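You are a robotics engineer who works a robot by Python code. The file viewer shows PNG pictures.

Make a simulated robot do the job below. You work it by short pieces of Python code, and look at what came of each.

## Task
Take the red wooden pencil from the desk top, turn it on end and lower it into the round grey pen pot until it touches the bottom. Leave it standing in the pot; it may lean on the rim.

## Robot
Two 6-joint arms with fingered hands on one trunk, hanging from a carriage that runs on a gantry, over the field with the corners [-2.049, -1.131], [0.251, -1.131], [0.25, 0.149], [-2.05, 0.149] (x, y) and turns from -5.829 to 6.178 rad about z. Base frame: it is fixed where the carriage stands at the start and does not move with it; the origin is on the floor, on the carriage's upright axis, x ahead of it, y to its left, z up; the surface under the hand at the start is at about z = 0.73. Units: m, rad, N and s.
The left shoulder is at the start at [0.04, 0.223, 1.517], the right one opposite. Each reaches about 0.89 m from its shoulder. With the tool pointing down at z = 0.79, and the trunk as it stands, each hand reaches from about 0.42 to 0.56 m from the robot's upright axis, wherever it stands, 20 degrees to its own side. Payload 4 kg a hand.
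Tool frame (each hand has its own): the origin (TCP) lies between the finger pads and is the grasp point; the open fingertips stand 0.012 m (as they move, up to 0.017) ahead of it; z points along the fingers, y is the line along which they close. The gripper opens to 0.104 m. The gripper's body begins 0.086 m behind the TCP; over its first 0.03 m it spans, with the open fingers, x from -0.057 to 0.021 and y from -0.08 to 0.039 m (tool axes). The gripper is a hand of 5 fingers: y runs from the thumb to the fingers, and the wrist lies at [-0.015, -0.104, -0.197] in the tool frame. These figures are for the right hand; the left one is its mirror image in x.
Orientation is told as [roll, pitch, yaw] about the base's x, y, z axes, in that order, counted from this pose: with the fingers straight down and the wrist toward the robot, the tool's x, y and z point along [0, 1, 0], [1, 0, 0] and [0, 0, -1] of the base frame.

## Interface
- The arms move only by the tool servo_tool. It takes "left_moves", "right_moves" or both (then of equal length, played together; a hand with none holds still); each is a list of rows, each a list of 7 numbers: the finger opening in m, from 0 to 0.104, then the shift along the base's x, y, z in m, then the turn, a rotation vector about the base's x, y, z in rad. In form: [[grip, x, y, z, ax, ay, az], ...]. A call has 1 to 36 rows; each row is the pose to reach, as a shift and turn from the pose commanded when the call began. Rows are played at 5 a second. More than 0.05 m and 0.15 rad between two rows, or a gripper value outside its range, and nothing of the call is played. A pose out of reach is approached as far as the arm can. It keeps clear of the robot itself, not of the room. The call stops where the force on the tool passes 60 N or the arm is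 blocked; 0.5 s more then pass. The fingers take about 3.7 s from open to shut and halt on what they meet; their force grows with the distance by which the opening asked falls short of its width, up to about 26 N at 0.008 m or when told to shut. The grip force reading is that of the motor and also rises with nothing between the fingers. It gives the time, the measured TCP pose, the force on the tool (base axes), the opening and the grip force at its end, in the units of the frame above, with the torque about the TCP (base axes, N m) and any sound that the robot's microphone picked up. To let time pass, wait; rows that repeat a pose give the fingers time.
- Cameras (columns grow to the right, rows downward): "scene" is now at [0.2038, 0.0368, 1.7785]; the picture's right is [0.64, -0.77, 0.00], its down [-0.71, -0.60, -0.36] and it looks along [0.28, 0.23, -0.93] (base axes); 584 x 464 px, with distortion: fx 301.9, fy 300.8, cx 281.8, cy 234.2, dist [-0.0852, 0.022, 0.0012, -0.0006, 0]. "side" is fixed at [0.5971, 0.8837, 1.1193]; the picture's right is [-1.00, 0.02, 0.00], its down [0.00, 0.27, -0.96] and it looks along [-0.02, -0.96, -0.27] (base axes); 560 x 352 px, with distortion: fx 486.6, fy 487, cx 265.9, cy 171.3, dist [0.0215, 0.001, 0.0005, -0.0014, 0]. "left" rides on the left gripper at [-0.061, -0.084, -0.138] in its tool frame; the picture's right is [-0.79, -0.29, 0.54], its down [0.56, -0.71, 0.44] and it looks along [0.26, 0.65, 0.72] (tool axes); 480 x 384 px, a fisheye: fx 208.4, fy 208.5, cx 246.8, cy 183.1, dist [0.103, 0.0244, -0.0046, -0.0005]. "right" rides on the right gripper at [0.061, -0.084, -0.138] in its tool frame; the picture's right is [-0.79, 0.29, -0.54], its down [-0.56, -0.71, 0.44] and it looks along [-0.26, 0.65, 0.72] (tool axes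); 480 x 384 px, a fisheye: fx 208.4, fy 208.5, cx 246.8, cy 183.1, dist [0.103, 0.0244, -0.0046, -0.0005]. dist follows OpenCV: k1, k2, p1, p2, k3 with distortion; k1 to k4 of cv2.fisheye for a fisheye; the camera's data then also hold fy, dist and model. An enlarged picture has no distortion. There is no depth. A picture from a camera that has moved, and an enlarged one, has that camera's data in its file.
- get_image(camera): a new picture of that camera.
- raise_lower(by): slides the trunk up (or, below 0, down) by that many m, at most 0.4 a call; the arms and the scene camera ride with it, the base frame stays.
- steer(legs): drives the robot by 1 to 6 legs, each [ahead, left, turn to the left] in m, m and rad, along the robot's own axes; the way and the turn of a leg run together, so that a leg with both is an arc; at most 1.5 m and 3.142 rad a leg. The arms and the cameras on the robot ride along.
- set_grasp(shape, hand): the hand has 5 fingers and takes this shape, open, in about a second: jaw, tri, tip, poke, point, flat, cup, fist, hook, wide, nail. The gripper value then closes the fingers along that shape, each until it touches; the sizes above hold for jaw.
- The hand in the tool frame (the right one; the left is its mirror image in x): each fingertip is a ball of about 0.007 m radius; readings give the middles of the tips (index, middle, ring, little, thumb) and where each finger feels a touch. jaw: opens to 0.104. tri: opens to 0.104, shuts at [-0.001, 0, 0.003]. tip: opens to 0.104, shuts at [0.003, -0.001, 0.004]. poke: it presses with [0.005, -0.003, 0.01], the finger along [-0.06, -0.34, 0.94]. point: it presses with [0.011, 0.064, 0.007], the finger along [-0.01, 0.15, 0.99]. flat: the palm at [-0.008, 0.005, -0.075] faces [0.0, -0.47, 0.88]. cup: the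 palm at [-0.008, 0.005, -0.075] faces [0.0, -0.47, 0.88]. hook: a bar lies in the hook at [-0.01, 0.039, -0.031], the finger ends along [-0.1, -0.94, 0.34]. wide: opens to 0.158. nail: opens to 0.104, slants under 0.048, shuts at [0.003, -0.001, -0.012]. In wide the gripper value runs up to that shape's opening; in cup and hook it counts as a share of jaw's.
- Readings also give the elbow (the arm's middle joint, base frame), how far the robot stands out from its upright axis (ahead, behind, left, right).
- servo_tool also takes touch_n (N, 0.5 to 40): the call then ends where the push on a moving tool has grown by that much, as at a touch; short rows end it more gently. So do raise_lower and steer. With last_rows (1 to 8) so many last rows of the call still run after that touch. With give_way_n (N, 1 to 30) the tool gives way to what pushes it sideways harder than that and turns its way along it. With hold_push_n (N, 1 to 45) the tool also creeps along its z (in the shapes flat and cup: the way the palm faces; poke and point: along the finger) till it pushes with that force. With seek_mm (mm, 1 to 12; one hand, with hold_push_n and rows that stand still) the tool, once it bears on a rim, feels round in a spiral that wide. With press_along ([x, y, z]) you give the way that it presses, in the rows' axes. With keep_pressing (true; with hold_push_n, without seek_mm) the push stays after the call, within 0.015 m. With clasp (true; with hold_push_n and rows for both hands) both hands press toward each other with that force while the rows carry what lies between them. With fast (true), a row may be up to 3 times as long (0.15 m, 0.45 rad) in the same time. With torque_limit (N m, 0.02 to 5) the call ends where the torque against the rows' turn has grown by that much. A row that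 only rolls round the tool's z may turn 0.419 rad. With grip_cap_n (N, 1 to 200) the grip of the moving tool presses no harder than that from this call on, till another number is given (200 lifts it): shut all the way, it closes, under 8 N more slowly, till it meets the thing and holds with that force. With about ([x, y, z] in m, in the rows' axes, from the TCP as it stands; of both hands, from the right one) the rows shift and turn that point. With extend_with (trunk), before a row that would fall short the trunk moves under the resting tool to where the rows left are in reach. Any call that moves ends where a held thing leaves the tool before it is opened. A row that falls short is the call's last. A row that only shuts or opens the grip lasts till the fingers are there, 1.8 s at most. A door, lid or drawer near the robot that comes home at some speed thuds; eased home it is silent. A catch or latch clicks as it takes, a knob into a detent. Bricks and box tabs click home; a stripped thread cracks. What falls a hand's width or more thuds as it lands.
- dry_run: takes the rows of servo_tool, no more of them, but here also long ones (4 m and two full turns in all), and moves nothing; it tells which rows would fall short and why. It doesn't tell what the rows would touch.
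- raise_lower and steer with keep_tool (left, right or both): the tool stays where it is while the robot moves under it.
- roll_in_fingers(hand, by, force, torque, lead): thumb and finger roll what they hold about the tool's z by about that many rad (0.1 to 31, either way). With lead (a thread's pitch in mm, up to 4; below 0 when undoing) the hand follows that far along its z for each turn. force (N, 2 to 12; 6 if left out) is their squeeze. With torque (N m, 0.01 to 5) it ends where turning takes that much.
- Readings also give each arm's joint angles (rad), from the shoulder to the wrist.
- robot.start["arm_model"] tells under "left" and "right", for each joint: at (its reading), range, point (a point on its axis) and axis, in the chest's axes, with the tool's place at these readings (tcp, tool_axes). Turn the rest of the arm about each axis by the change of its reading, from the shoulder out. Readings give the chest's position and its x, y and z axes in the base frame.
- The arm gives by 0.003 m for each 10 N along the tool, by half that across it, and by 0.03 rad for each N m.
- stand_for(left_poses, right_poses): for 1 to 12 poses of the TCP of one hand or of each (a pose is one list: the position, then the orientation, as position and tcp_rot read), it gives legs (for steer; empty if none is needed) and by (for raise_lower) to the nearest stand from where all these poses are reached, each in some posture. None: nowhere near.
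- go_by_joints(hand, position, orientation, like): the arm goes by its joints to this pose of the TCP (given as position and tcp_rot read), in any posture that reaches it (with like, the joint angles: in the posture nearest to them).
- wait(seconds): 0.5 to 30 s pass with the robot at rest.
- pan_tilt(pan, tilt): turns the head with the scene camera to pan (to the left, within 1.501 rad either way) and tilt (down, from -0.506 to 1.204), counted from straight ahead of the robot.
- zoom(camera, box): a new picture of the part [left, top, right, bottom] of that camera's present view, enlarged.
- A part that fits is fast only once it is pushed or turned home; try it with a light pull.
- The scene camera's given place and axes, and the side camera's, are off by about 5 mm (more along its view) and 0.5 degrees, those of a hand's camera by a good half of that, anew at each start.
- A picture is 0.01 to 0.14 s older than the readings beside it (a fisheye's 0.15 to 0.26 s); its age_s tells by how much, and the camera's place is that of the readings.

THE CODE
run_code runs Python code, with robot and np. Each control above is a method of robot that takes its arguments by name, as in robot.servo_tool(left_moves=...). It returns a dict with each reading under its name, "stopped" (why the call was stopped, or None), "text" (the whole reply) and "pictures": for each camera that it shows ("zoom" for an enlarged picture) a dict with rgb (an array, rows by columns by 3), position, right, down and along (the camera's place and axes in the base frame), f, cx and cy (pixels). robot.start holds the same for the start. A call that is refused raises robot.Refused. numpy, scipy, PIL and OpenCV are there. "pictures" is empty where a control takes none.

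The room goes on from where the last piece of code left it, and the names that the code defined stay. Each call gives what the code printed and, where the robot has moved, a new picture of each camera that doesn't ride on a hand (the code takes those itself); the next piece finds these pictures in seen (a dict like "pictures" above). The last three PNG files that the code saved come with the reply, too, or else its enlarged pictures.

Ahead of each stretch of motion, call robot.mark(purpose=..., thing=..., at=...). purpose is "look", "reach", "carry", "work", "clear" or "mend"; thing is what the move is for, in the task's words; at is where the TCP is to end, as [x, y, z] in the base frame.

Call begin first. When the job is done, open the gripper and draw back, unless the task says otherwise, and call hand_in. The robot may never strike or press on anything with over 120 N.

Request:
begin()

```text
The code runs in /workdir/runs/start0.
clock: 0.0
left_position: [0.5128, 0.3544, 0.9691]
left_tcp_rot: [-0.001, 0.001, -0.002]
left_ft_force: [0.2, 0.2, 0.3]
left_moment: [0.0, -0.01, -0.02]
left_gripper_width: 0.1037
left_gripper_force: 0.1
left_shape: jaw
left_fingertips: [[-0.0107, 0.0578, 0.0035], [0.0094, 0.0586, 0.0039], [0.031, 0.0592, 0.0006], [0.0552, 0.0551, -0.0179], [0.0, -0.0584, 0.0017]]
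left_joint angles: [0.086, 0.216, 0.0, 1.524, 0.223, -0.963, -0.012]
left_elbow: [0.0996, 0.2985, 1.1857]
right_position: [0.6154, -0.0948, 0.8744]
right_tcp_rot: [0.001, 0.0, 0.001]
right_ft_force: [0.3, -0.5, 0.8]
right_moment: [0.01, 0.02, 0.02]
right_gripper_width: 0.1037
right_gripper_force: 0.0
right_shape: jaw
right_fingertips: [[0.0112, 0.0578, 0.0029], [-0.01, 0.0588, 0.0042], [-0.0313, 0.0591, -0.0002], [-0.0549, 0.0546, -0.0176], [-0.0004, -0.0595, 0.0022]]
right_joint angles: [0.827, -0.084, 0.0, 0.044, 2.787, 0.239, -2.782]
right_elbow: [0.3116, -0.1913, 1.3065]
trunk travel left (down, up): [-0.69, 0.11]
robot x, y, heading: [0.0, -0.001, -0.003]
stands out: [0.691, 0.094, 0.417, 0.283]
chest position: [-0.0013, -0.0, 1.5159]
chest axes: [[1.0, 0.0, 0.0], [0.0, 1.0, 0.0], [0.0, 0.0, 1.0]]
head pan, tilt: [0.698, 1.201]
at 0 s; pictures: scene, side
```

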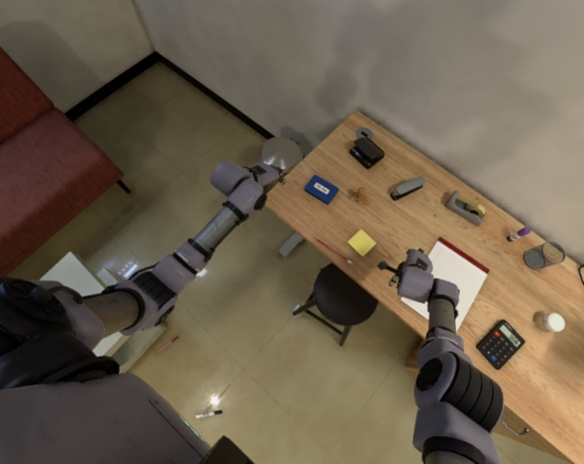

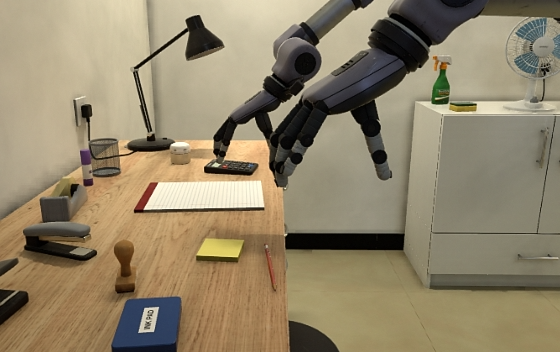

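```python
import json
from PIL import Image
print(robot.start.keys())
for k,v in robot.start['pictures'].items():
    print(k,{a:b for a,b in v.items() if a!='rgb'})
print(json.dumps(robot.start['arm_model'],default=str))
z1=robot.zoom(camera='scene',box=[300,215,380,279])
z2=robot.zoom(camera='scene',box=[500,220,584,287])
z3=robot.zoom(camera='side',box=[220,230,330,300])
for z in (z1,z2,z3):
    print(z['text']); print({a:b for a,b in z['pictures']['zoom'].items() if a!='rgb'}, z['pictures']['zoom']['rgb'].shape)
```

```text
dict_keys(['stopped', 'text', 'clock', 'left_position', 'left_tcp_rot', 'left_ft_force', 'left_moment', 'left_gripper_width', 'left_gripper_force', 'left_shape', 'left_fingertips', 'left_joint angles', 'left_elbow', 'right_position', 'right_tcp_rot', 'right_ft_force', 'right_moment', 'right_gripper_width', 'right_gripper_force', 'right_shape', 'right_fingertips', 'right_joint angles', 'right_elbow', 'trunk travel left (down, up)', 'robot x, y, heading', 'stands out', 'chest position', 'chest axes', 'head pan, tilt', 'pictures', 'arm_model'])
scene {'position': array([0.2038, 0.0368, 1.7785]), 'right': array([ 0.6426, -0.7662,  0.    ]), 'down': array([-0.7142, -0.5989, -0.3624]), 'along': array([ 0.2777,  0.2328, -0.932 ]), 'f': 301.9, 'cx': 281.8, 'cy': 234.2, 'fy': 300.8, 'dist': array([-0.0852,  0.022 ,  0.0012, -0.0006,  0.    ]), 'model': 'radial', 'age_s': 0.115}
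right {'position': array([ 0.5316, -0.0342,  1.012 ]), 'right': array([ 0.2884, -0.7897,  0.5414]), 'down': array([-0.706 , -0.5573, -0.4368]), 'along': array([ 0.6467, -0.2563, -0.7184]), 'f': 208.4, 'cx': 246.8, 'cy': 183.1, 'fy': 208.5, 'dist': array([ 0.103 ,  0.0244, -0.0046, -0.0005]), 'model': 'fisheye', 'age_s': 0.243}
left {'position': array([0.4284, 0.2941, 1.107 ]), 'right': array([-0.2878, -0.789 , -0.5429]), 'down': array([-0.7057,  0.5579, -0.4367]), 'along': array([ 0.6474,  0.2575, -0.7174]), 'f': 208.4, 'cx': 246.8, 'cy': 183.1, 'fy': 208.5, 'dist': array([ 0.103 ,  0.0244, -0.0046, -0.0005]), 'model': 'fisheye', 'age_s': 0.18}
side {'position': array([0.5971, 0.8837, 1.1193]), 'right': array([-0.9999,  0.0162,  0.    ]), 'down': array([ 0.0044,  0.2705, -0.9627]), 'along': array([-0.0156, -0.9626, -0.2705]), 'f': 486.6, 'cx': 265.9, 'cy': 171.3, 'fy': 487.0, 'dist': array([ 0.0215,  0.001 ,  0.0005, -0.0014,  0.    ]), 'model': 'radial', 'age_s': 0.118}
{"left": {"at": [0.085, 0.21642, 0.0, 1.52332, 0.22288, -0.96377, -0.01204], "range": [[-1.15192, 2.96706], [-0.40143, 2.56563], [0.0, 0.0], [0.03491, 2.51327], [-2.86234, 2.86234], [-2.00713, 2.00713], [-3.00197, 3.00197]], "point": [[0.04, 0.1523, 0.0], [0.04, 0.223, 0.0], [0.0486, 0.2452, -0.1004], [0.0987, 0.2969, -0.3323], [0.1985, 0.3044, -0.358], [0.4078, 0.3691, -0.3504], [0.4409, 0.3691, -0.3943]], "axis": [[0.0, -1.0, 0.0], [0.9964, 0.0, 0.0849], [0.0, 0.0, 0.0], [0.0182, -0.9767, -0.2139], [-0.9992, -0.0102, -0.0387], [0.0099, -0.9999, 0.0072], [-0.6018, -0.0002, 0.7986]], "slides": [false, false, false, false, false, false, false], "tcp": [0.5122, 0.3541, -0.5476], "tool_axes": [[-0.0002, 1.0, 0.0001], [1.0, 0.0002, 0.0], [0.0, 0.0001, -1.0]]}, "right": {"at": [0.82659, -0.08378, 0.0, 0.04398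, 2.78747, 0.23981, -2.78171], "range": [[-1.15192, 2.96706], [-0.40143, 2.56563], [0.0, 0.0], [0.03491, 2.51327], [-2.86234, 2.86234], [-2.00713, 2.00713], [-3.00197, 3.00197]], "point": [[0.04, -0.1524, 0.0], [0.04, -0.223, 0.0], [0.1157, -0.2144, -0.0697], [0.3128, -0.1942, -0.21], [0.3686, -0.1858, -0.2966], [0.5111, -0.1097, -0.4447], [0.5442, -0.1097, -0.4886]], "axis": [[0.0, -1.0, 0.0], [-0.6773, 0.0, -0.7357], [0.0, 0.0, 0.0], [0.0616, -0.9965, -0.0567], [0.7622, 0.0836, -0.6419], [-0.2812, 0.9359, -0.212], [0.6019, -0.0001, -0.7986]], "slides": [false, false, false, false, false, false, false], "tcp": [0.6155, -0.0947, -0.6419], "tool_axes": [[0.0001, 1.0, 0.0], [1.0, -0.0001, 0.0], [0.0, 0.0, -1.0]]}}
7.12 times; it has an f, cx and cy of its own
{'position': array([0.2038, 0.0368, 1.7785]), 'right': array([ 0.6426, -0.7662,  0.    ]), 'down': array([-0.7142, -0.5989, -0.3624]), 'along': array([ 0.2777,  0.2328, -0.932 ]), 'f': 2148.8, 'cx': -126.2, 'cy': 138.5, 'age_s': 0.115} (462, 584, 3)
5.98 times; it has an f, cx and cy of its own
{'position': array([0.2038, 0.0368, 1.7785]), 'right': array([ 0.6426, -0.7662,  0.    ]), 'down': array([-0.7142, -0.5989, -0.3624]), 'along': array([ 0.2777,  0.2328, -0.932 ]), 'f': 1805.5, 'cx': -1363.8, 'cy': 109.0, 'age_s': 0.115} (462, 584, 3)
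5.02 times; it has an f, cx and cy of its own
{'position': array([0.5971, 0.8837, 1.1193]), 'right': array([-0.9999,  0.0162,  0.    ]), 'down': array([ 0.0044,  0.2705, -0.9627]), 'along': array([-0.0156, -0.9626, -0.2705]), 'f': 2442.0, 'cx': 234.1, 'cy': -294.2, 'age_s': 0.118} (350, 560, 3)
at 0 s; pictures: 002_zoom.png, 003_zoom.png, 004_zoom.png
```

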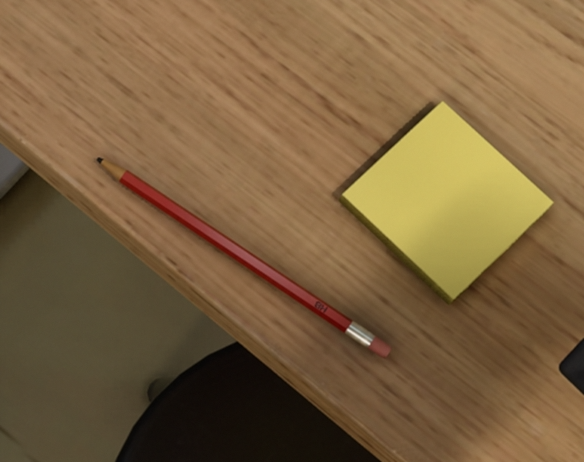

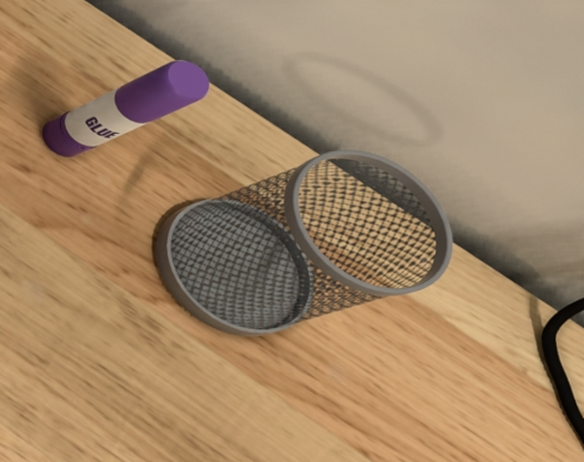

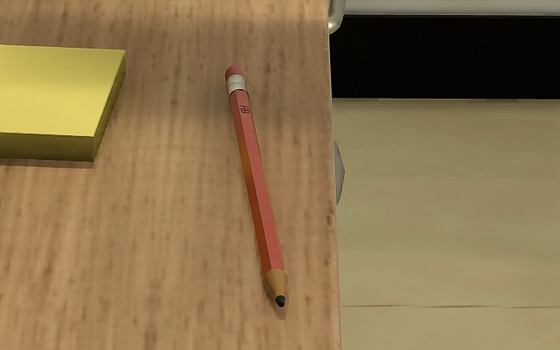

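```python
import cv2
from scipy.spatial.transform import Rotation as Rot
def ray(p,u,v):
    if 'dist' in p and p.get('dist') is not None:
        K=np.array([[p['f'],0,p['cx']],[0,p.get('fy',p['f']),p['cy']],[0,0,1.]])
        pt=np.array([[[u,v]]],float)
        if p.get('model')=='fisheye':
            x,y=cv2.fisheye.undistortPoints(pt,K,np.array(p['dist'],float)).ravel()
        else:
            x,y=cv2.undistortPoints(pt,K,np.array(p['dist'],float)).ravel()
    else:
        x=(u-p['cx'])/p['f']; y=(v-p['cy'])/p.get('fy',p['f'])
    d=x*p['right']+y*p['down']+p['along']
    return np.array(p['position']),d/np.linalg.norm(d)
def proj(p,X):
    X=np.atleast_2d(X)-p['position']
    c=np.stack([X@p['right'],X@p['down'],X@p['along']],1)
    K=np.array([[p['f'],0,p['cx']],[0,p.get('fy',p['f']),p['cy']],[0,0,1.]])
    if p.get('model')=='fisheye':
        return cv2.fisheye.projectPoints(c[None],np.zeros(3),np.zeros(3),K,np.array(p['dist'],float))[0].reshape(-1,2)
    d=np.array(p['dist'],float) if 'dist' in p else np.zeros(5)
    return cv2.projectPoints(c,np.zeros(3),np.zeros(3),K,d)[0].reshape(-1,2)
def onz(p,u,v,z):
    o,d=ray(p,u,v); return o+d*(z-o[2])/d[2]
def tri(*rs):
    A=np.zeros((3,3));b=np.zeros(3)
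    for o,d in rs:
        M=np.eye(3)-np.outer(d,d);A+=M;b+=M@o
    X=np.linalg.solve(A,b)
    return X,[round(float(np.linalg.norm(np.cross(X-o,d))),4) for o,d in rs]
np.set_printoptions(precision=4,suppress=True)
P1,P2,P3=[z['pictures']['zoom'] for z in (z1,z2,z3)]
print('tip',tri(ray(P1,97,159),ray(P3,281,304)))
print('eraser',tri(ray(P1,389,352),ray(P3,233,72)))
z4=robot.zoom(camera='side',box=[60,120,160,190]);P4=z4['pictures']['zoom']
L0=robot.get_image(camera='left')['pictures']['left']
R0=robot.get_image(camera='right')['pictures']['right']
Image.fromarray(P4['rgb']).save('a.png')
Image.fromarray(L0['rgb']).resize((960,768)).save('b.png')
Image.fromarray(R0['rgb']).resize((960,768)).save('c.png')
```

```text
tip (array([0.5756, 0.2019, 0.7359]), [0.0044, 0.0044])
eraser (array([0.5878, 0.0264, 0.7355]), [0.0045, 0.0045])
at 0 s; pictures: a.png, b.png, c.png
```

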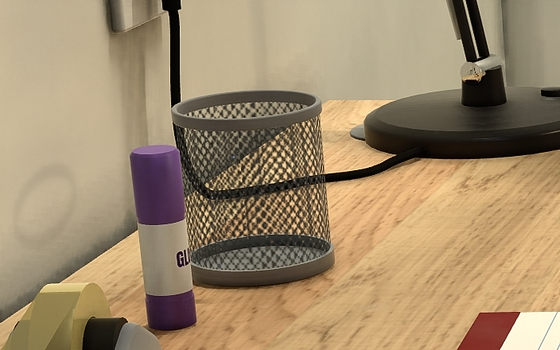

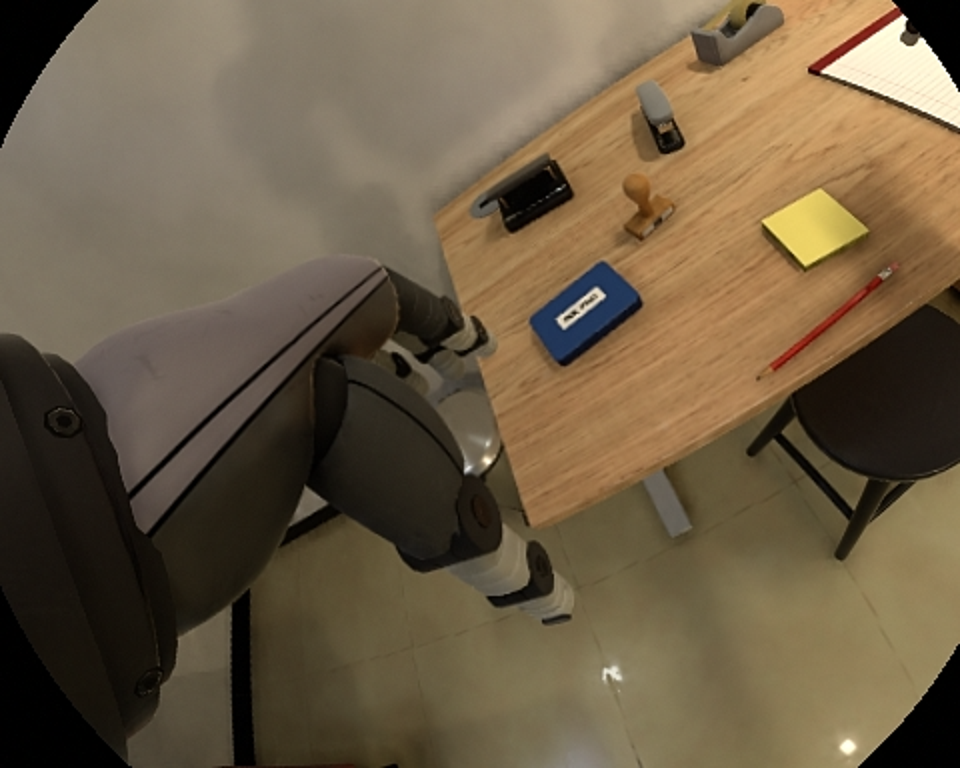

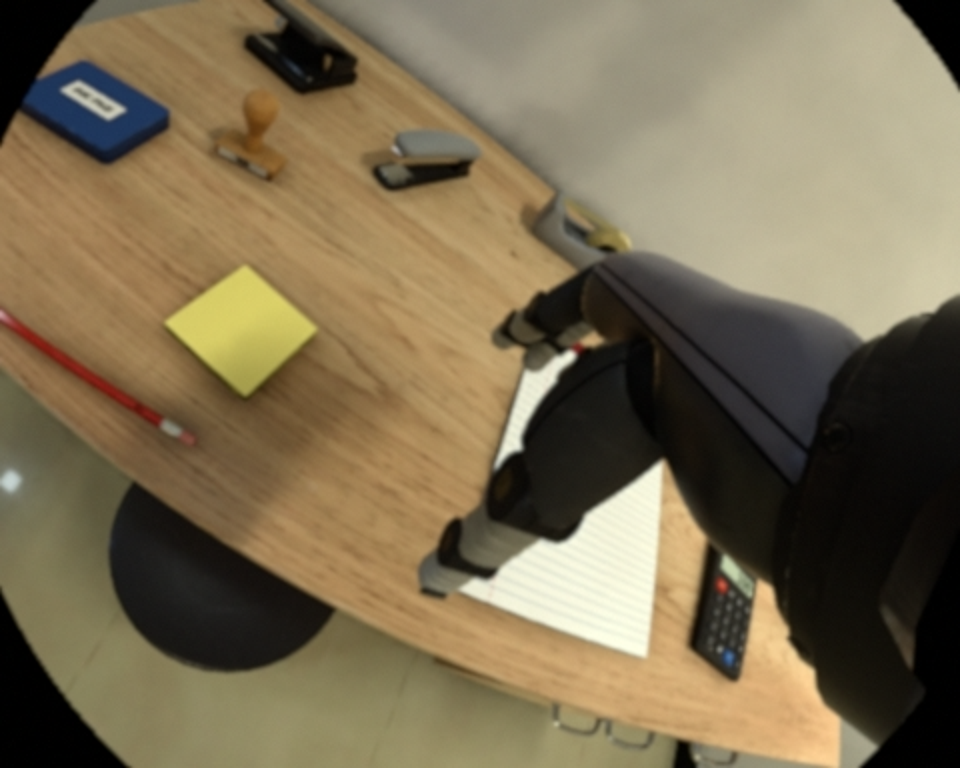

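```python
print('rim',tri(ray(P2,368,222),ray(P4,247,104)))
print('bottom',tri(ray(P2,235,266),ray(P4,260,264)))
P5=robot.zoom(camera='left',box=[360,85,470,200])['pictures']['zoom']
P6=robot.zoom(camera='right',box=[0,120,170,256])['pictures']['zoom']
print({a:b for a,b in P5.items() if a!='rgb'},P5['rgb'].shape)
print({a:b for a,b in P6.items() if a!='rgb'},P6['rgb'].shape)
```

```text
rim (array([ 1.0454, -0.5005,  0.8262]), [0.0042, 0.0042])
bottom (array([ 1.049 , -0.5031,  0.7307]), [0.0063, 0.0063])
{'position': array([0.4284, 0.2941, 1.107 ]), 'right': array([-0.2878, -0.789 , -0.5429]), 'down': array([-0.7057,  0.5579, -0.4367]), 'along': array([ 0.6474,  0.2575, -0.7174]), 'f': 503.1, 'cx': -293.6, 'cy': 382.3, 'age_s': 0.18} (480, 480, 3)
{'position': array([ 0.5316, -0.0342,  1.012 ]), 'right': array([ 0.2884, -0.7897,  0.5414]), 'down': array([-0.706 , -0.5573, -0.4368]), 'along': array([ 0.6467, -0.2563, -0.7184]), 'f': 340.8, 'cx': 609.4, 'cy': 227.0, 'age_s': 0.243} (480, 480, 3)
at 0 s; pictures: 008_zoom.png, 009_zoom.png
```

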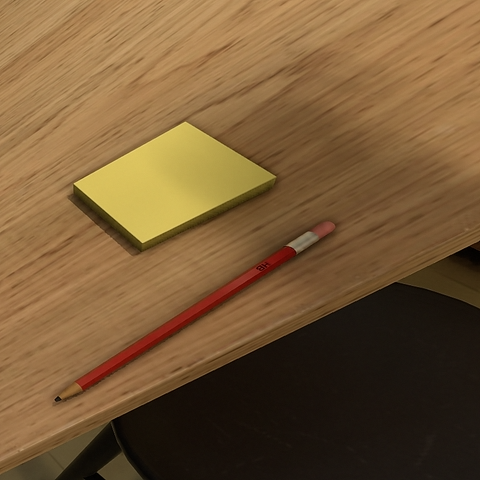

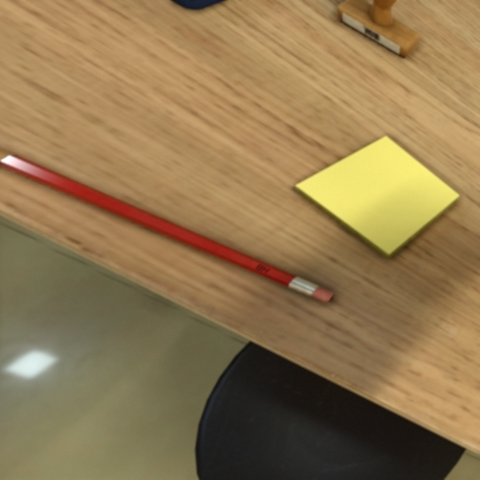

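```python
print('tip',tri(ray(P1,97,159),ray(P3,281,304),ray(P5,53,401)))
print('eraser',tri(ray(P1,389,352),ray(P3,233,72),ray(P5,335,224),ray(P6,332,297)))
print('eraser LR',tri(ray(P5,335,224),ray(P6,332,297)))
print('ferrule',tri(ray(P1,348,327),ray(P3,237,94),ray(P5,291,249),ray(P6,293,283)))
print('ferrule LR',tri(ray(P5,291,249),ray(P6,293,283)))
for n,p,a,b in (('scene',P1,(97,159),(389,352)),('side',P3,(281,304),(233,72)),('L',P5,(53,401),(335,224)),('R',P6,(4,159),(332,297))):
    print(n,onz(p,*a,0.734),onz(p,*b,0.734))
# sticky pad corners
print(tri(ray(P1,342,197),ray(P5,141,243),ray(P6,297,187),ray(P3,95,137)))
print(tri(ray(P1,453,299),ray(P5,277,177),ray(P6,390,254),ray(P3,125,50)))
print(tri(ray(P1,443,101),ray(P5,74,184),ray(P6,386,137)))
print(tri(ray(P1,553,202),ray(P5,186,122),ray(P6,459,196)))
print('edge',onz(P1,0,135,.73),onz(P1,400,455,.73),onz(P5,0,462,.73),onz(P5,480,232,.73),onz(P6,0,212,.73),onz(P6,480,455,.73))
S0=robot.start['pictures']['scene']
print('desk back', onz(S0,358,110,.73),onz(S0,580,268,.73))
print('glue',tri(ray(P2,188,80),ray(P4,154,150)))
for uv in ((287,205),(450,240),(340,151),(395,294)): print(onz(P2,*uv,0.828))
```

```text
tip (array([0.5741, 0.2029, 0.7349]), [0.0063, 0.0027, 0.0038])
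eraser (array([0.5867, 0.0257, 0.7344]), [0.0059, 0.0032, 0.0068, 0.0042])
eraser LR (array([0.5858, 0.0253, 0.7326]), [0.0055, 0.0055])
ferrule (array([0.5851, 0.0487, 0.7348]), [0.0049, 0.0026, 0.0053, 0.0029])
ferrule LR (array([0.5848, 0.0483, 0.7315]), [0.0039, 0.0039])
scene [0.5808 0.2015 0.734 ] [0.5931 0.0256 0.734 ]
side [0.5714 0.2018 0.734 ] [0.5836 0.0274 0.734 ]
L [0.5708 0.2048 0.734 ] [0.5795 0.0262 0.734 ]
R [0.5796 0.1853 0.734 ] [0.591  0.0264 0.734 ]
(array([0.638 , 0.0917, 0.7386]), [0.0051, 0.0039, 0.0029, 0.0045])
(array([0.6283, 0.017 , 0.7396]), [0.0057, 0.0055, 0.0032, 0.0035])
(array([0.7163, 0.0819, 0.7367]), [0.0051, 0.0055, 0.0012])
(array([0.7052, 0.007 , 0.7383]), [0.0053, 0.0059, 0.0014])
edge [0.5602 0.2493 0.73  ] [ 0.5548 -0.009   0.73  ] [0.554 0.255 0.73 ] [ 0.5386 -0.0035  0.73  ] [0.559  0.1654 0.73  ] [ 0.5466 -0.1106  0.73  ]
desk back [1.2062 0.4243 0.73  ] [ 1.1447 -0.6649  0.73  ]
glue (array([ 1.0625, -0.3905,  0.8255]), [0.0053, 0.0053])
[ 1.0304 -0.4624  0.828 ]
[ 1.0681 -0.5389  0.828 ]
[ 1.0806 -0.4728  0.828 ]
[ 1.0183 -0.5271  0.828 ]
at 0 s; pictures: none, as the robot has not moved
```

```python
from scipy.optimize import least_squares
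AM=robot.start['arm_model']
R0T=np.array([[0,1,0],[1,0,0],[0,0,-1.]]).T
def fk(hand,q,full=False):
    m=AM[hand];Rr=np.eye(3);t=np.zeros(3);pts=[]
    for i in range(7):
        a=np.array(m['axis'][i]);p=np.array(m['point'][i]);pts.append(Rr@p+t)
        if np.linalg.norm(a)<.5: continue
        Ri=Rot.from_rotvec(a/np.linalg.norm(a)*(q[i]-m['at'][i])).as_matrix()
        t=t+Rr@(p-Ri@p);Rr=Rr@Ri
    P=Rr@np.array(m['tcp'])+t;Rt=Rr@np.array(m['tool_axes']).T
    return (P,Rt,pts) if full else (P,Rt)
IDX=[0,1,3,4,5,6]
def ik(hand,P,Rt,q0,stand=(0,0,0,0)):
    Rz=Rot.from_euler('z',stand[2]).as_matrix();c=np.array([stand[0],stand[1],1.516+stand[3]])
    Pc=Rz.T@(np.array(P)-c);Rc=Rz.T@Rt
    rg=np.array(AM[hand]['range'])[IDX]
    def f(x):
        q=np.zeros(7);q[IDX]=x;p,r=fk(hand,q)
        return np.r_[p-Pc,0.3*Rot.from_matrix(r@Rc.T).as_rotvec()]
    s=least_squares(f,np.clip(np.array(q0)[IDX],rg[:,0]+1e-4,rg[:,1]-1e-4),bounds=(rg[:,0],rg[:,1]),max_nfev=40)
    q=np.zeros(7);q[IDX]=s.x
    return q,np.linalg.norm(s.fun)
def rpy(Rt): return Rot.from_matrix(Rt@R0T.T).as_euler('xyz')
def fromrpy(e): return Rot.from_euler('xyz',e).as_matrix()@R0T
tipP=np.array([0.5755,0.203,0.734]);erP=np.array([0.587,0.026,0.734])
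ax=(tipP-erP)/np.linalg.norm(tipP-erP);yaw=np.arctan2(-ax[0],ax[1]);print(yaw)
G=tipP-ax*0.138;Rg=fromrpy([0,0,yaw])
def Rplace(az,tilt=0):
    z=np.array([np.cos(az)*np.cos(tilt),np.sin(az)*np.cos(tilt),-np.sin(tilt)]);y=np.array([-np.sin(az),np.cos(az),0]);x=np.cross(y,z)
    return np.stack([x,y,z],1)
qR=np.array(robot.start['right_joint angles']);qN=np.array([.6,0,0,.6,-.3,-.5,.3])
for st in [(0,0,0,-.15),(0,0,0,-.2),(0.1,0,0,-.15),(.24,-.2,.5,-.2),(.24,-.3,.8,-.2),(.24,-.3,1.0,-.2),(.24,-.2,.8,-.2),(.24,-.1,.5,-.25)]:
    print('stand',st)
    for q0 in (qR,qN): print('  G',*ik('right',G,Rg,q0,st))
    if st[0]>.2:
      for az in (-1.2,-.8,-.4,0):
        for q0 in (qR,qN): print('  P',az,*ik('right',[1.047,-.501,.875],Rplace(az),q0,st))
```

```text
0.06488055990258561
stand (0, 0, 0, -0.15)
  G [ 0.7074 -0.3354  0.      0.2904  2.4208  0.4493 -2.5035] 0.00981917683218901
  G [ 0.6604 -0.4014  0.      0.0349 -1.4978 -0.3411  1.4437] 0.019375873217978096
stand (0, 0, 0, -0.2)
  G [ 0.9144 -0.364   0.      0.0349  2.3458  0.4568 -2.3504] 0.013659848857212702
  G [ 0.7052 -0.4014  0.      0.0349 -1.4232 -0.3335  1.378 ] 0.03346771819790426
stand (0.1, 0, 0, -0.15)
  G [ 0.7584 -0.4014  0.      0.0349  2.0319  0.4198 -2.0643] 0.043796275852600076
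  G [ 0.533  -0.4014  0.      0.0349 -1.8393 -0.3669  1.7525] 0.04617076691672054
stand (0.24, -0.2, 0.5, -0.2)
  G [ 0.7968 -0.4014  0.      0.0349  2.1747  0.7188 -1.765 ] 0.11535946980274234
  G [ 0.1154 -0.4014  0.      0.5932 -1.8936 -0.4655  1.9986] 0.1299986811142064
  P -1.2 [ 0.8837  0.3052  0.      0.0349  1.1837  0.8867 -2.2968] 0.0031444636506366163
  P -1.2 [ 0.6439  0.3847  0.      0.1422 -1.9856 -0.8618  1.0249] 4.004400753157909e-09
  P -0.8 [ 0.7474  0.3541  0.      0.0349  0.6044  0.7874 -1.7702] 0.029970779552244864
  P -0.8 [ 0.2895  0.5415  0.      0.6511 -2.2043 -0.526   1.2746] 1.655062415681308e-09
  P -0.4 [ 0.1958  0.5123  0.      0.8517  0.3006  0.4426 -1.3381] 2.8337934051278114e-13
  P -0.4 [ 0.1958  0.5123  0.      0.8517  0.3006  0.4426 -1.3381] 6.25933332791701e-10
  P 0 [ 0.1417  0.8616  0.      1.1035  2.2689 -0.4326 -3.002 ] 0.07948928242717213
  P 0 [ 0.5038  0.5985  0.      0.1045 -0.437   1.1337 -0.8187] 0.013459448300768714
stand (0.24, -0.3, 0.8, -0.2)
  G [ 0.8764 -0.4014  0.      0.0349  2.1059  0.9503 -1.479 ] 0.054000543379162345
  G [ 0.6291 -0.4014  0.      0.0349 -1.4116 -0.793   2.0127] 0.08437145281841109
  P -1.2 [ 0.7944  0.4302  0.      0.0349  1.4106  1.0381 -2.3263] 0.028519227091449443
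  P -1.2 [ 0.2787  0.4766  0.      0.6131 -1.4302 -1.0142  0.6897] 5.858861536030271e-11
  P -0.8 [ 0.6348  0.4475  0.      0.0349  0.9244  0.9257 -1.8757] 0.06002785697526106
  P -0.8 [-0.0289  0.6167  0.      0.8961 -1.5757 -0.7413  0.9071] 2.356166546940225e-11
  P -0.4 [ 0.4473  0.5356  0.      0.0349  0.3362  1.0121 -1.2974] 0.05899436031470284
  P -0.4 [-0.202   0.8133  0.      0.922  -2.1126 -0.6023  1.582 ] 2.5744764549665694e-12
  P 0 [-0.193   0.7343  0.      0.9222  0.3729  0.7226 -1.1118] 2.652713369959242e-13
  P 0 [-0.193   0.7343  0.      0.9222  0.3729  0.7226 -1.1118] 4.072838946213461e-09
stand (0.24, -0.3, 1.0, -0.2)
  G [ 0.8674 -0.3432  0.      0.0349  2.0686  1.0877 -1.319 ] 0.06904250549304108
  G [ 0.2432 -0.4014  0.      0.9011 -1.0961 -1.0442  1.4989] 0.036873419113551895
  P -1.2 [ 0.6434  0.5917  0.      0.0349  1.5759  1.0492 -2.2599] 0.044345603280785496
  P -1.2 [-0.0253  0.6342  0.      0.7983 -1.0978 -1.1317  0.6956] 4.195117698762214e-11
  P -0.8 [ 0.4522  0.5796  0.      0.0349  1.0967  0.9688 -1.7797] 0.07116548095635891
  P -0.8 [-0.3471  0.7568  0.      0.9905 -1.2734 -0.9178  0.9791] 3.450814799071796e-14
  P -0.4 [ 0.2287  0.6324  0.      0.0349  0.5747  1.0845 -1.2325] 0.06406130258731568
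  P -0.4 [-0.5443  0.9058  0.      0.9384 -1.7386 -0.8179  1.5649] 1.1998820151059e-08
  P 0 [-0.576   0.865   0.      1.0558  0.9423  0.8613 -1.3601] 7.82257181353014e-10
  P 0 [-0.5019  0.9841  0.      0.6778 -2.3971 -0.9932  2.195 ] 5.22085358633379e-14
stand (0.24, -0.2, 0.8, -0.2)
  G [ 0.7809 -0.4014  0.      0.0349  1.9546  1.0378 -1.3605] 0.10756649551258426
  G [ 0.0197 -0.4014  0.      1.0908 -1.1005 -0.8097  1.3033] 0.07842658504474423
  P -1.2 [ 0.6946  0.5575  0.      0.0349  1.3831  0.933  -2.193 ] 0.032174625016077735
  P -1.2 [ 0.1172  0.6181  0.      0.6502 -1.3383 -0.9324  0.7952] 6.709323865978176e-11
  P -0.8 [ 0.5054  0.5755  0.      0.0349  0.8338  0.8842 -1.642 ] 0.05256089640664055
  P -0.8 [-0.1777  0.7665  0.      0.8289 -1.6039 -0.7195  1.1803] 1.0436287640926185e-10
  P -0.4 [-0.3709  0.8574  0.      1.1881  1.376   0.6291 -1.8609] 1.0383614405815062e-08
  P -0.4 [-0.2943  0.921   0.      0.7533 -2.2424 -0.7175  1.9066] 9.147395898193577e-11
  P 0 [-0.0259  1.1315  0.      0.6942  2.6867 -0.6444 -3.002 ] 0.14856419568881282
  P 0 [-0.1808  0.9849  0.      0.4971 -2.8623 -1.0375  2.4353] 0.012623479203600348
stand (0.24, -0.1, 0.5, -0.25)
  G [ 0.8118 -0.4014  0.      0.0349  2.1181  0.9221 -1.7449] 0.17869370734749604
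  G [-0.1471 -0.4014  0.      1.5812 -0.4515 -0.87    0.4182] 0.1388779215330066
  P -1.2 [ 0.8895  0.4615  0.      0.0349  1.1323  0.7783 -2.2237] 0.026903729316638692
  P -1.2 [ 0.3888  0.5591  0.      0.5766 -1.6416 -0.6937  0.7827] 1.9780201273518986e-13
  P -0.8 [ 0.7188  0.5243  0.      0.0349  0.4361  0.7423 -1.5268] 0.04450330611075055
  P -0.8 [ 0.1477  0.7575  0.      0.7762 -2.0921 -0.4304  1.3803] 5.203188098676e-13
  P -0.4 [ 0.1005  0.7124  0.      0.8553  0.2734  0.4887 -1.0986] 6.261925322484876e-15
  P -0.4 [ 0.1005  0.7124  0.      0.8553  0.2734  0.4887 -1.0986] 1.7276687897164435e-12
  P 0 [ 0.21    1.0367  0.      0.863   2.4247 -0.6914 -3.002 ] 0.08915018004305943
  P 0 [ 0.4624  0.7621  0.      0.1065 -0.4424  1.2117 -0.6782] 0.022891895540883073
at 0 s; pictures: none, as the robot has not moved
```

```python
import itertools,time
rgR=np.array(AM['right']['range'])
def marg(q): return np.min(np.minimum(q-rgR[:,0],rgR[:,1]-q)[IDX])
t0=time.time();res=[]
for st in itertools.product([0,.08,.16,.24],[-.4,-.3,-.2,-.1,0,.1],[0,.3,.6,.9],[-.15,-.22]):
    q,e=ik('right',G,Rg,[.6,-.2,0,.5,2.3,.5,-2.2],st)
    if e<1e-4:
        q2,e2=ik('right',G+[0,0,.08],Rg,q,st)
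        best=None
        for az in (-.7,-.4,-.1):
            q3,e3=ik('right',[1.047,-.501,.87],Rplace(az),[.4,.5,0,.8,.5,.5,-1.4],st)
            if best is None or e3<best[1]-1e-5: best=(q3,e3,az)
        print(st,q.round(2),round(marg(q),2),round(e2,3),'|',best[0].round(2),round(best[1],3),best[2])
print(time.time()-t0)
print(robot.stand_for(right_poses=[list(G)+[0,0,yaw]])['text'])
print(robot.stand_for(right_poses=[list(G)+[0,0,yaw],[1.047,-.501,.87]+list(rpy(Rplace(-.4)))])['text'])
```

```text
(0, -0.3, 0.9, -0.22) [ 0.65 -0.01  0.    0.76  2.58  1.03 -2.1 ] 0.28 0.0 | [ 0.58  0.77  0.    0.41  1.34  0.32 -2.2 ] 0.081 -0.7
(0, -0.2, 0.6, -0.22) [ 0.55 -0.17  0.    0.9   2.54  0.97 -2.33] 0.23 0.0 | [ 0.76  0.6   0.    0.47  1.28  0.15 -2.39] 0.12 -0.7
(0, -0.2, 0.9, -0.15) [ 0.4   0.1   0.    0.94  2.69  0.93 -2.12] 0.18 0.0 | [ 0.39  0.81  0.    0.42  1.28  0.34 -1.96] 0.131 -0.7
(0, -0.2, 0.9, -0.22) [ 0.33  0.12  0.    1.27  2.77  1.16 -2.25] 0.09 0.0 | [ 0.44  0.86  0.    0.42  1.28  0.31 -1.98] 0.094 -0.7
(0, -0.1, 0.3, -0.22) [ 0.47 -0.3   0.    0.95  2.56  0.87 -2.6 ] 0.11 0.0 | [ 0.92  0.46  0.    0.45  1.66 -0.06 -2.95] 0.174 -0.7
(0, -0.1, 0.6, -0.15) [ 0.36 -0.02  0.    0.98  2.68  0.83 -2.38] 0.19 0.0 | [ 0.62  0.67  0.    0.49  1.23  0.15 -2.21] 0.173 -0.7
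(0, -0.1, 0.6, -0.22) [ 0.29 -0.02  0.    1.3   2.75  1.05 -2.51] 0.11 0.0 | [ 0.68  0.72  0.    0.5   1.34  0.1  -2.34] 0.138 -0.7
(0, 0, 0.3, -0.15) [ 0.37 -0.11  0.    0.93  2.75  0.7  -2.68] 0.11 0.0 | [ 0.83  0.55  0.    0.45  1.74 -0.1  -2.95] 0.23 -0.7
(0, 0, 0.3, -0.22) [ 0.29 -0.13  0.    1.26  2.81  0.94 -2.8 ] 0.05 0.0 | [ 0.9   0.57  0.    0.43  1.76 -0.13 -2.99] 0.197 -0.7
(0.08, -0.3, 0.9, -0.15) [ 0.61 -0.12  0.    0.6   2.37  0.92 -1.87] 0.28 0.0 | [ 0.44  0.67  0.    0.4   1.22  0.49 -2.02] 0.059 -0.7
(0.08, -0.3, 0.9, -0.22) [ 0.45 -0.13  0.    1.09  2.48  1.16 -2.12] 0.27 0.0 | [ 0.5   0.71  0.    0.41  1.22  0.47 -2.05] 0.019 -0.7
(0.08, -0.2, 0.6, -0.15) [ 0.42 -0.26  0.    0.86  2.35  0.86 -2.16] 0.14 0.0 | [ 0.62  0.52  0.    0.41  0.9   0.35 -1.95] 0.095 -0.7
(0.08, -0.2, 0.6, -0.22) [ 0.31 -0.3   0.    1.23  2.43  1.05 -2.39] 0.1 0.0 | [ 0.68  0.55  0.    0.42  0.87  0.32 -1.96] 0.057 -0.7
(0.08, -0.2, 0.9, -0.15) [ 0.22 -0.01  0.    1.22  2.58  1.04 -2.11] 0.28 0.0 | [ 0.31  0.76  0.    0.41  1.18  0.47 -1.82] 0.072 -0.7
(0.08, -0.2, 0.9, -0.22) [ 0.17 -0.01  0.    1.5   2.64  1.24 -2.24] 0.23 0.0 | [ 0.35  0.81  0.    0.41  1.15  0.45 -1.81] 0.033 -0.7
(0.08, -0.1, 0.3, -0.15) [ 0.29 -0.35  0.    0.97  2.4   0.74 -2.49] 0.05 0.006 | [ 0.75  0.43  0.    0.56  1.51  0.02 -2.74] 0.148 -0.7
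(0.08, -0.1, 0.6, -0.15) [ 0.14 -0.13  0.    1.28  2.59  0.9  -2.39] 0.27 0.0 | [ 0.54  0.62  0.    0.41  0.78  0.34 -1.74] 0.114 -0.7
(0.08, -0.1, 0.6, -0.22) [ 0.09 -0.15  0.    1.56  2.64  1.1  -2.53] 0.22 0.0 | [ 0.6   0.66  0.    0.4   0.7   0.32 -1.68] 0.077 -0.7
(0.08, -0.1, 0.9, -0.15) [-0.03  0.14  0.    1.49  2.75  1.06 -2.15] 0.11 0.0 | [ 0.16  0.85  0.    0.41  1.17  0.46 -1.64] 0.096 -0.7
(0.08, -0.1, 0.9, -0.22) [-0.06  0.18  0.    1.75  2.82  1.27 -2.23] 0.04 0.003 | [ 0.17  0.91  0.    0.42  1.13  0.44 -1.6 ] 0.059 -0.7
(0.08, 0, 0, -0.15) [ 0.23 -0.39  0.    0.98  2.57  0.62 -2.87] 0.01 0.034 | [ 0.9   0.27  0.    0.47  1.59 -0.15 -3.  ] 0.212 -0.7
(0.08, 0, 0.3, -0.15) [ 0.1  -0.19  0.    1.28  2.7   0.77 -2.73] 0.16 0.0 | [ 0.77  0.44  0.    0.25  0.19  0.34 -1.41] 0.175 -0.7
(0.08, 0, 0.3, -0.22) [ 0.05 -0.22  0.    1.55  2.74  0.98 -2.85] 0.12 0.0 | [ 0.84  0.46  0.    0.22  0.07  0.35 -1.31] 0.14 -0.7
(0.08, 0, 0.6, -0.15) [-0.04  0.06  0.    1.5   2.81  0.91 -2.46] 0.05 0.002 | [ 0.46  0.72  0.    0.4   0.71  0.33 -1.55] 0.143 -0.7
(0.16, -0.3, 0.9, -0.15) [ 0.4  -0.25  0.    0.91  2.28  1.03 -1.9 ] 0.15 0.0 | [ 0.36  0.6   0.    0.39  1.14  0.66 -1.93] 0.006 -0.7
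(0.16, -0.3, 0.9, -0.22) [ 0.3  -0.29  0.    1.27  2.33  1.21 -2.12] 0.11 0.0 | [-0.01  0.81  0.    1.07  1.98  0.66 -2.56] 0.0 -0.7
(0.16, -0.2, 0.6, -0.15) [ 0.19 -0.39  0.    1.12  2.23  0.89 -2.2 ] 0.02 0.021 | [ 0.54  0.48  0.    0.37  0.74  0.52 -1.78] 0.039 -0.7
(0.16, -0.2, 0.9, -0.15) [ 0.07 -0.16  0.    1.39  2.43  1.07 -2.1 ] 0.24 0.0 | [ 0.22  0.7   0.    0.4   1.11  0.63 -1.72] 0.019 -0.7
(0.16, -0.2, 0.9, -0.22) [ 0.02 -0.19  0.    1.65  2.46  1.24 -2.26] 0.21 0.0 | [-0.13  0.9   0.    0.94  1.82  0.62 -2.22] 0.0 -0.7
(0.16, -0.1, 0.6, -0.15) [-0.06 -0.26  0.    1.47  2.46  0.9  -2.4 ] 0.14 0.0 | [ 0.45  0.6   0.    0.36  0.65  0.5  -1.56] 0.058 -0.7
(0.16, -0.1, 0.6, -0.22) [-0.12 -0.32  0.    1.73  2.5   1.05 -2.57] 0.08 0.002 | [ 0.51  0.64  0.    0.34  0.56  0.5  -1.49] 0.019 -0.7
(0.16, -0.1, 0.9, -0.15) [-0.17 -0.02  0.    1.65  2.59  1.07 -2.15] 0.27 0.0 | [ 0.06  0.79  0.    0.4   1.11  0.62 -1.54] 0.045 -0.7
(0.16, -0.1, 0.9, -0.22) [-0.21 -0.02  0.    1.9   2.64  1.26 -2.26] 0.22 0.0 | [ 0.06  0.85  0.    0.4   1.07  0.62 -1.49] 0.004 -0.7
(0.16, 0, 0.3, -0.15) [-0.13 -0.28  0.    1.5   2.64  0.76 -2.77] 0.12 0.0 | [ 0.69  0.45  0.    0.23  0.14  0.46 -1.33] 0.116 -0.7
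(0.16, 0, 0.3, -0.22) [-0.19 -0.35  0.    1.76  2.67  0.92 -2.93] 0.05 0.02 | [ 0.76  0.48  0.    0.21  0.04  0.46 -1.25] 0.079 -0.7
(0.16, 0, 0.6, -0.15) [-0.23 -0.06  0.    1.68  2.69  0.9  -2.45] 0.17 0.0 | [ 0.36  0.7   0.    0.36  0.59  0.49 -1.38] 0.089 -0.7
(0.16, 0, 0.6, -0.22) [-0.27 -0.07  0.    1.93  2.74  1.09 -2.56] 0.13 0.0 | [ 0.41  0.75  0.    0.33  0.48  0.5  -1.28] 0.051 -0.7
(0.16, 0, 0.9, -0.15) [-0.39  0.18  0.    1.81  2.75  1.04 -2.07] 0.12 0.0 | [-0.1   0.87  0.    0.41  1.15  0.6  -1.4 ] 0.081 -0.7
(0.16, 0, 0.9, -0.22) [-0.43  0.24  0.    2.05  2.82  1.25 -2.12] 0.04 0.006 | [-0.13  0.93  0.    0.41  1.13  0.61 -1.33] 0.043 -0.7
(0.16, 0.1, 0.9, -0.15) [-0.59  0.41  0.    1.88  2.85  0.96 -1.88] 0.01 0.015 | [-0.26  0.93  0.    0.41  1.22  0.59 -1.29] 0.127 -0.7
(0.24, -0.3, 0.9, -0.15) [ 0.26 -0.39  0.    1.04  2.12  1.07 -1.87] 0.01 0.024 | [-0.14  0.67  0.    1.13  1.79  0.79 -2.44] 0.0 -0.7
(0.24, -0.2, 0.9, -0.15) [-0.07 -0.34  0.    1.48  2.24  1.04 -2.08] 0.06 0.007 | [-0.25  0.75  0.    1.    1.68  0.77 -2.14] 0.0 -0.7
(0.24, -0.1, 0.9, -0.15) [-0.32 -0.22  0.    1.75  2.4   1.01 -2.15] 0.18 0.0 | [-0.09  0.73  0.    0.46  1.15  0.78 -1.53] 0.0 -0.7
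(0.24, -0.1, 0.9, -0.22) [-0.38 -0.28  0.    2.    2.43  1.13 -2.33] 0.12 0.0 | [-0.61  1.02  0.    1.14  1.94  0.87 -1.98] 0.0 -0.7
(0.24, 0, 0.3, -0.15) [-0.36 -0.39  0.    1.65  2.56  0.66 -2.82] 0.01 0.025 | [ 0.59  0.46  0.    0.23  0.14  0.59 -1.29] 0.063 -0.7
(0.24, 0, 0.6, -0.15) [-0.42 -0.21  0.    1.79  2.55  0.82 -2.46] 0.19 0.0 | [ 0.24  0.68  0.    0.34  0.59  0.65 -1.32] 0.041 -0.7
(0.24, 0, 0.6, -0.22) [-0.49 -0.28  0.    2.04  2.6   0.95 -2.63] 0.12 0.0 | [ 0.27  0.74  0.    0.33  0.51  0.67 -1.23] 0.0 -0.7
(0.24, 0, 0.9, -0.15) [-0.53 -0.03  0.    1.9   2.55  0.98 -2.09] 0.31 0.0 | [-0.2   0.8   0.    0.4   1.13  0.77 -1.33] 0.038 -0.7
(0.24, 0, 0.9, -0.22) [-0.59 -0.03  0.    2.15  2.61  1.14 -2.21] 0.25 0.0 | [-0.38  0.9   0.    0.59  1.33  0.77 -1.41] 0.0 -0.7
(0.24, 0.1, 0.3, -0.15) [-0.44 -0.12  0.    1.78  2.84  0.71 -2.83] 0.02 0.003 | [ 0.55  0.58  0.    0.21  0.06  0.59 -1.12] 0.1 -0.7
(0.24, 0.1, 0.6, -0.15) [-0.57  0.06  0.    1.9   2.74  0.82 -2.36] 0.12 0.0 | [ 0.13  0.78  0.    0.35  0.62  0.62 -1.19] 0.083 -0.7
(0.24, 0.1, 0.6, -0.22) [-0.62  0.09  0.    2.15  2.81  1.   -2.43] 0.05 0.0 | [ 0.15  0.85  0.    0.34  0.54  0.64 -1.1 ] 0.045 -0.7
(0.24, 0.1, 0.9, -0.15) [-0.72  0.2   0.    1.98  2.66  0.93 -1.91] 0.2 0.0 | [-0.36  0.86  0.    0.4   1.2   0.73 -1.22] 0.085 -0.7
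(0.24, 0.1, 0.9, -0.22) [-0.8   0.29  0.    2.23  2.74  1.11 -1.94] 0.12 0.0 | [-0.42  0.93  0.    0.4   1.2   0.76 -1.14] 0.048 -0.7
7.168808460235596
legs: [[0.15, 0.075, 0.0], [0.0, 0.0, 0.262]]
by: -0.2
legs: [[0.15, -0.3, 0.0], [0.0, 0.0, 1.047]]
by: -0.3
at 0 s; pictures: scene, side
```

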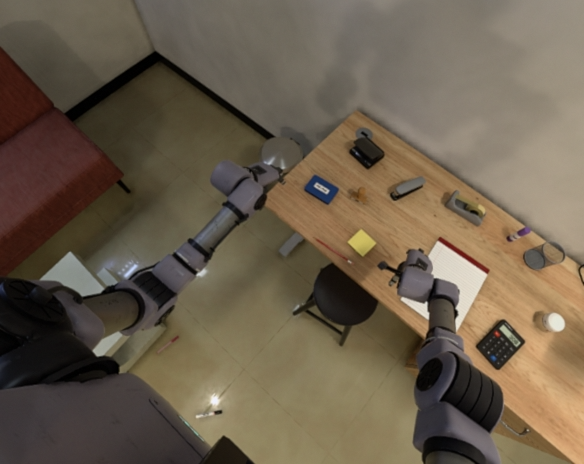

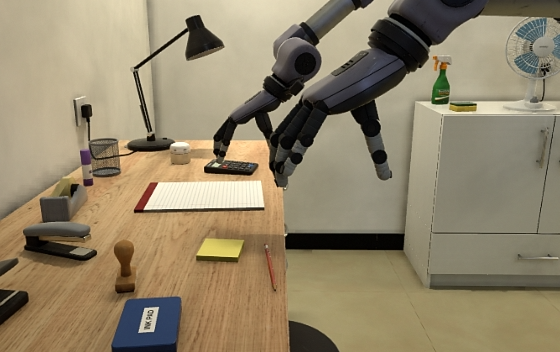

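```python
print(robot.dry_run(right_moves=[[.1037,0,0,.02*i,0,0,0] for i in range(1,13)])['text'])
H0=np.array(robot.start['right_position'])
ST=(0.2,-0.22,0.95,-0.22)
print('option1');q=qR.copy()
for s in np.linspace(0,1,12):
    q,e=ik('right',H0,R0T,q,(0,0,0,ST[3]*s));print(q.round(2),round(e,4))
print('option2');q=qR.copy()
for s in np.linspace(0,1,12):
    q,e=ik('right',H0,R0T,q,(ST[0]*s,ST[1]*s,ST[2]*s,0));print(q.round(2),round(e,4))
for s in np.linspace(0,1,8):
    q,e=ik('right',H0,R0T,q,(ST[0],ST[1],ST[2],ST[3]*s));print(q.round(2),round(e,4))
```

```text
right hand would fall short: row 1, 2, 3, 4, 5, 6, 7, 8, 9, 10, 11, 12 (row 1: joint 3 at its end (1 is at the shoulder); short by 0.02 m and 0.0 rad; the last pose is in reach with the trunk moved by -0.65 m; with extend_with the robot looks for a place from which the rows are in reach)
right fingertips at the last pose, as now bent (base frame): [[0.674, -0.084, 1.112], [0.675, -0.105, 1.111], [0.675, -0.126, 1.115], [0.671, -0.15, 1.133], [0.557, -0.095, 1.113]]
option1
[ 0.83 -0.08  0.    0.04  2.78  0.24 -2.78] 0.0
[ 0.86 -0.09  0.    0.03  2.81  0.27 -2.8 ] 0.0128
[ 0.88 -0.09  0.    0.03  2.83  0.31 -2.82] 0.0252
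[ 0.91 -0.1   0.    0.03  2.85  0.35 -2.84] 0.0371
[ 0.94 -0.1   0.    0.03  2.86  0.4  -2.85] 0.0484
[ 0.97 -0.11  0.    0.03  2.86  0.45 -2.85] 0.0591
[ 1.01 -0.11  0.    0.03  2.86  0.5  -2.86] 0.0692
[ 1.04 -0.12  0.    0.03  2.86  0.55 -2.86] 0.0787
[ 1.08 -0.13  0.    0.03  2.86  0.61 -2.86] 0.0875
[ 1.11 -0.13  0.    0.03  2.86  0.66 -2.86] 0.0957
[ 1.15 -0.14  0.    0.03  2.86  0.72 -2.86] 0.1033
[ 1.19 -0.15  0.    0.03  2.86  0.77 -2.86] 0.1102
option2
[ 0.83 -0.08  0.    0.04  2.78  0.24 -2.78] 0.0
[ 0.82 -0.06  0.    0.03  2.66  0.26 -2.59] 0.0226
[ 0.8  -0.05  0.    0.03  2.52  0.28 -2.4 ] 0.0437
[ 0.78 -0.04  0.    0.03  2.38  0.32 -2.19] 0.0631
[ 0.76 -0.04  0.    0.03  2.25  0.37 -1.99] 0.0805
[ 0.74 -0.04  0.    0.03  2.12  0.43 -1.8 ] 0.096
[ 0.71 -0.05  0.    0.03  2.02  0.5  -1.63] 0.1093
[ 0.68 -0.07  0.    0.03  1.94  0.57 -1.48] 0.1204
[ 0.65 -0.08  0.    0.03  1.88  0.65 -1.35] 0.1294
[ 0.62 -0.09  0.    0.03  1.85  0.73 -1.24] 0.1364
[ 0.6  -0.11  0.    0.03  1.83  0.8  -1.14] 0.1415
[ 0.58 -0.12  0.    0.03  1.83  0.87 -1.07] 0.1451
[ 0.58 -0.12  0.    0.03  1.83  0.87 -1.07] 0.1451
[ 0.62 -0.14  0.    0.03  1.88  0.95 -1.13] 0.169
[ 0.67 -0.15  0.    0.03  1.93  1.04 -1.2 ] 0.1917
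[ 0.72 -0.16  0.    0.03  1.99  1.13 -1.27] 0.2132
[ 0.78 -0.17  0.    0.03  2.05  1.21 -1.35] 0.2333
[ 0.84 -0.18  0.    0.03  2.11  1.3  -1.43] 0.252
[ 0.91 -0.18  0.    0.03  2.17  1.38 -1.52] 0.2692
[ 0.99 -0.18  0.    0.03  2.22  1.46 -1.61] 0.2848
at 0 s; pictures: scene, side
```

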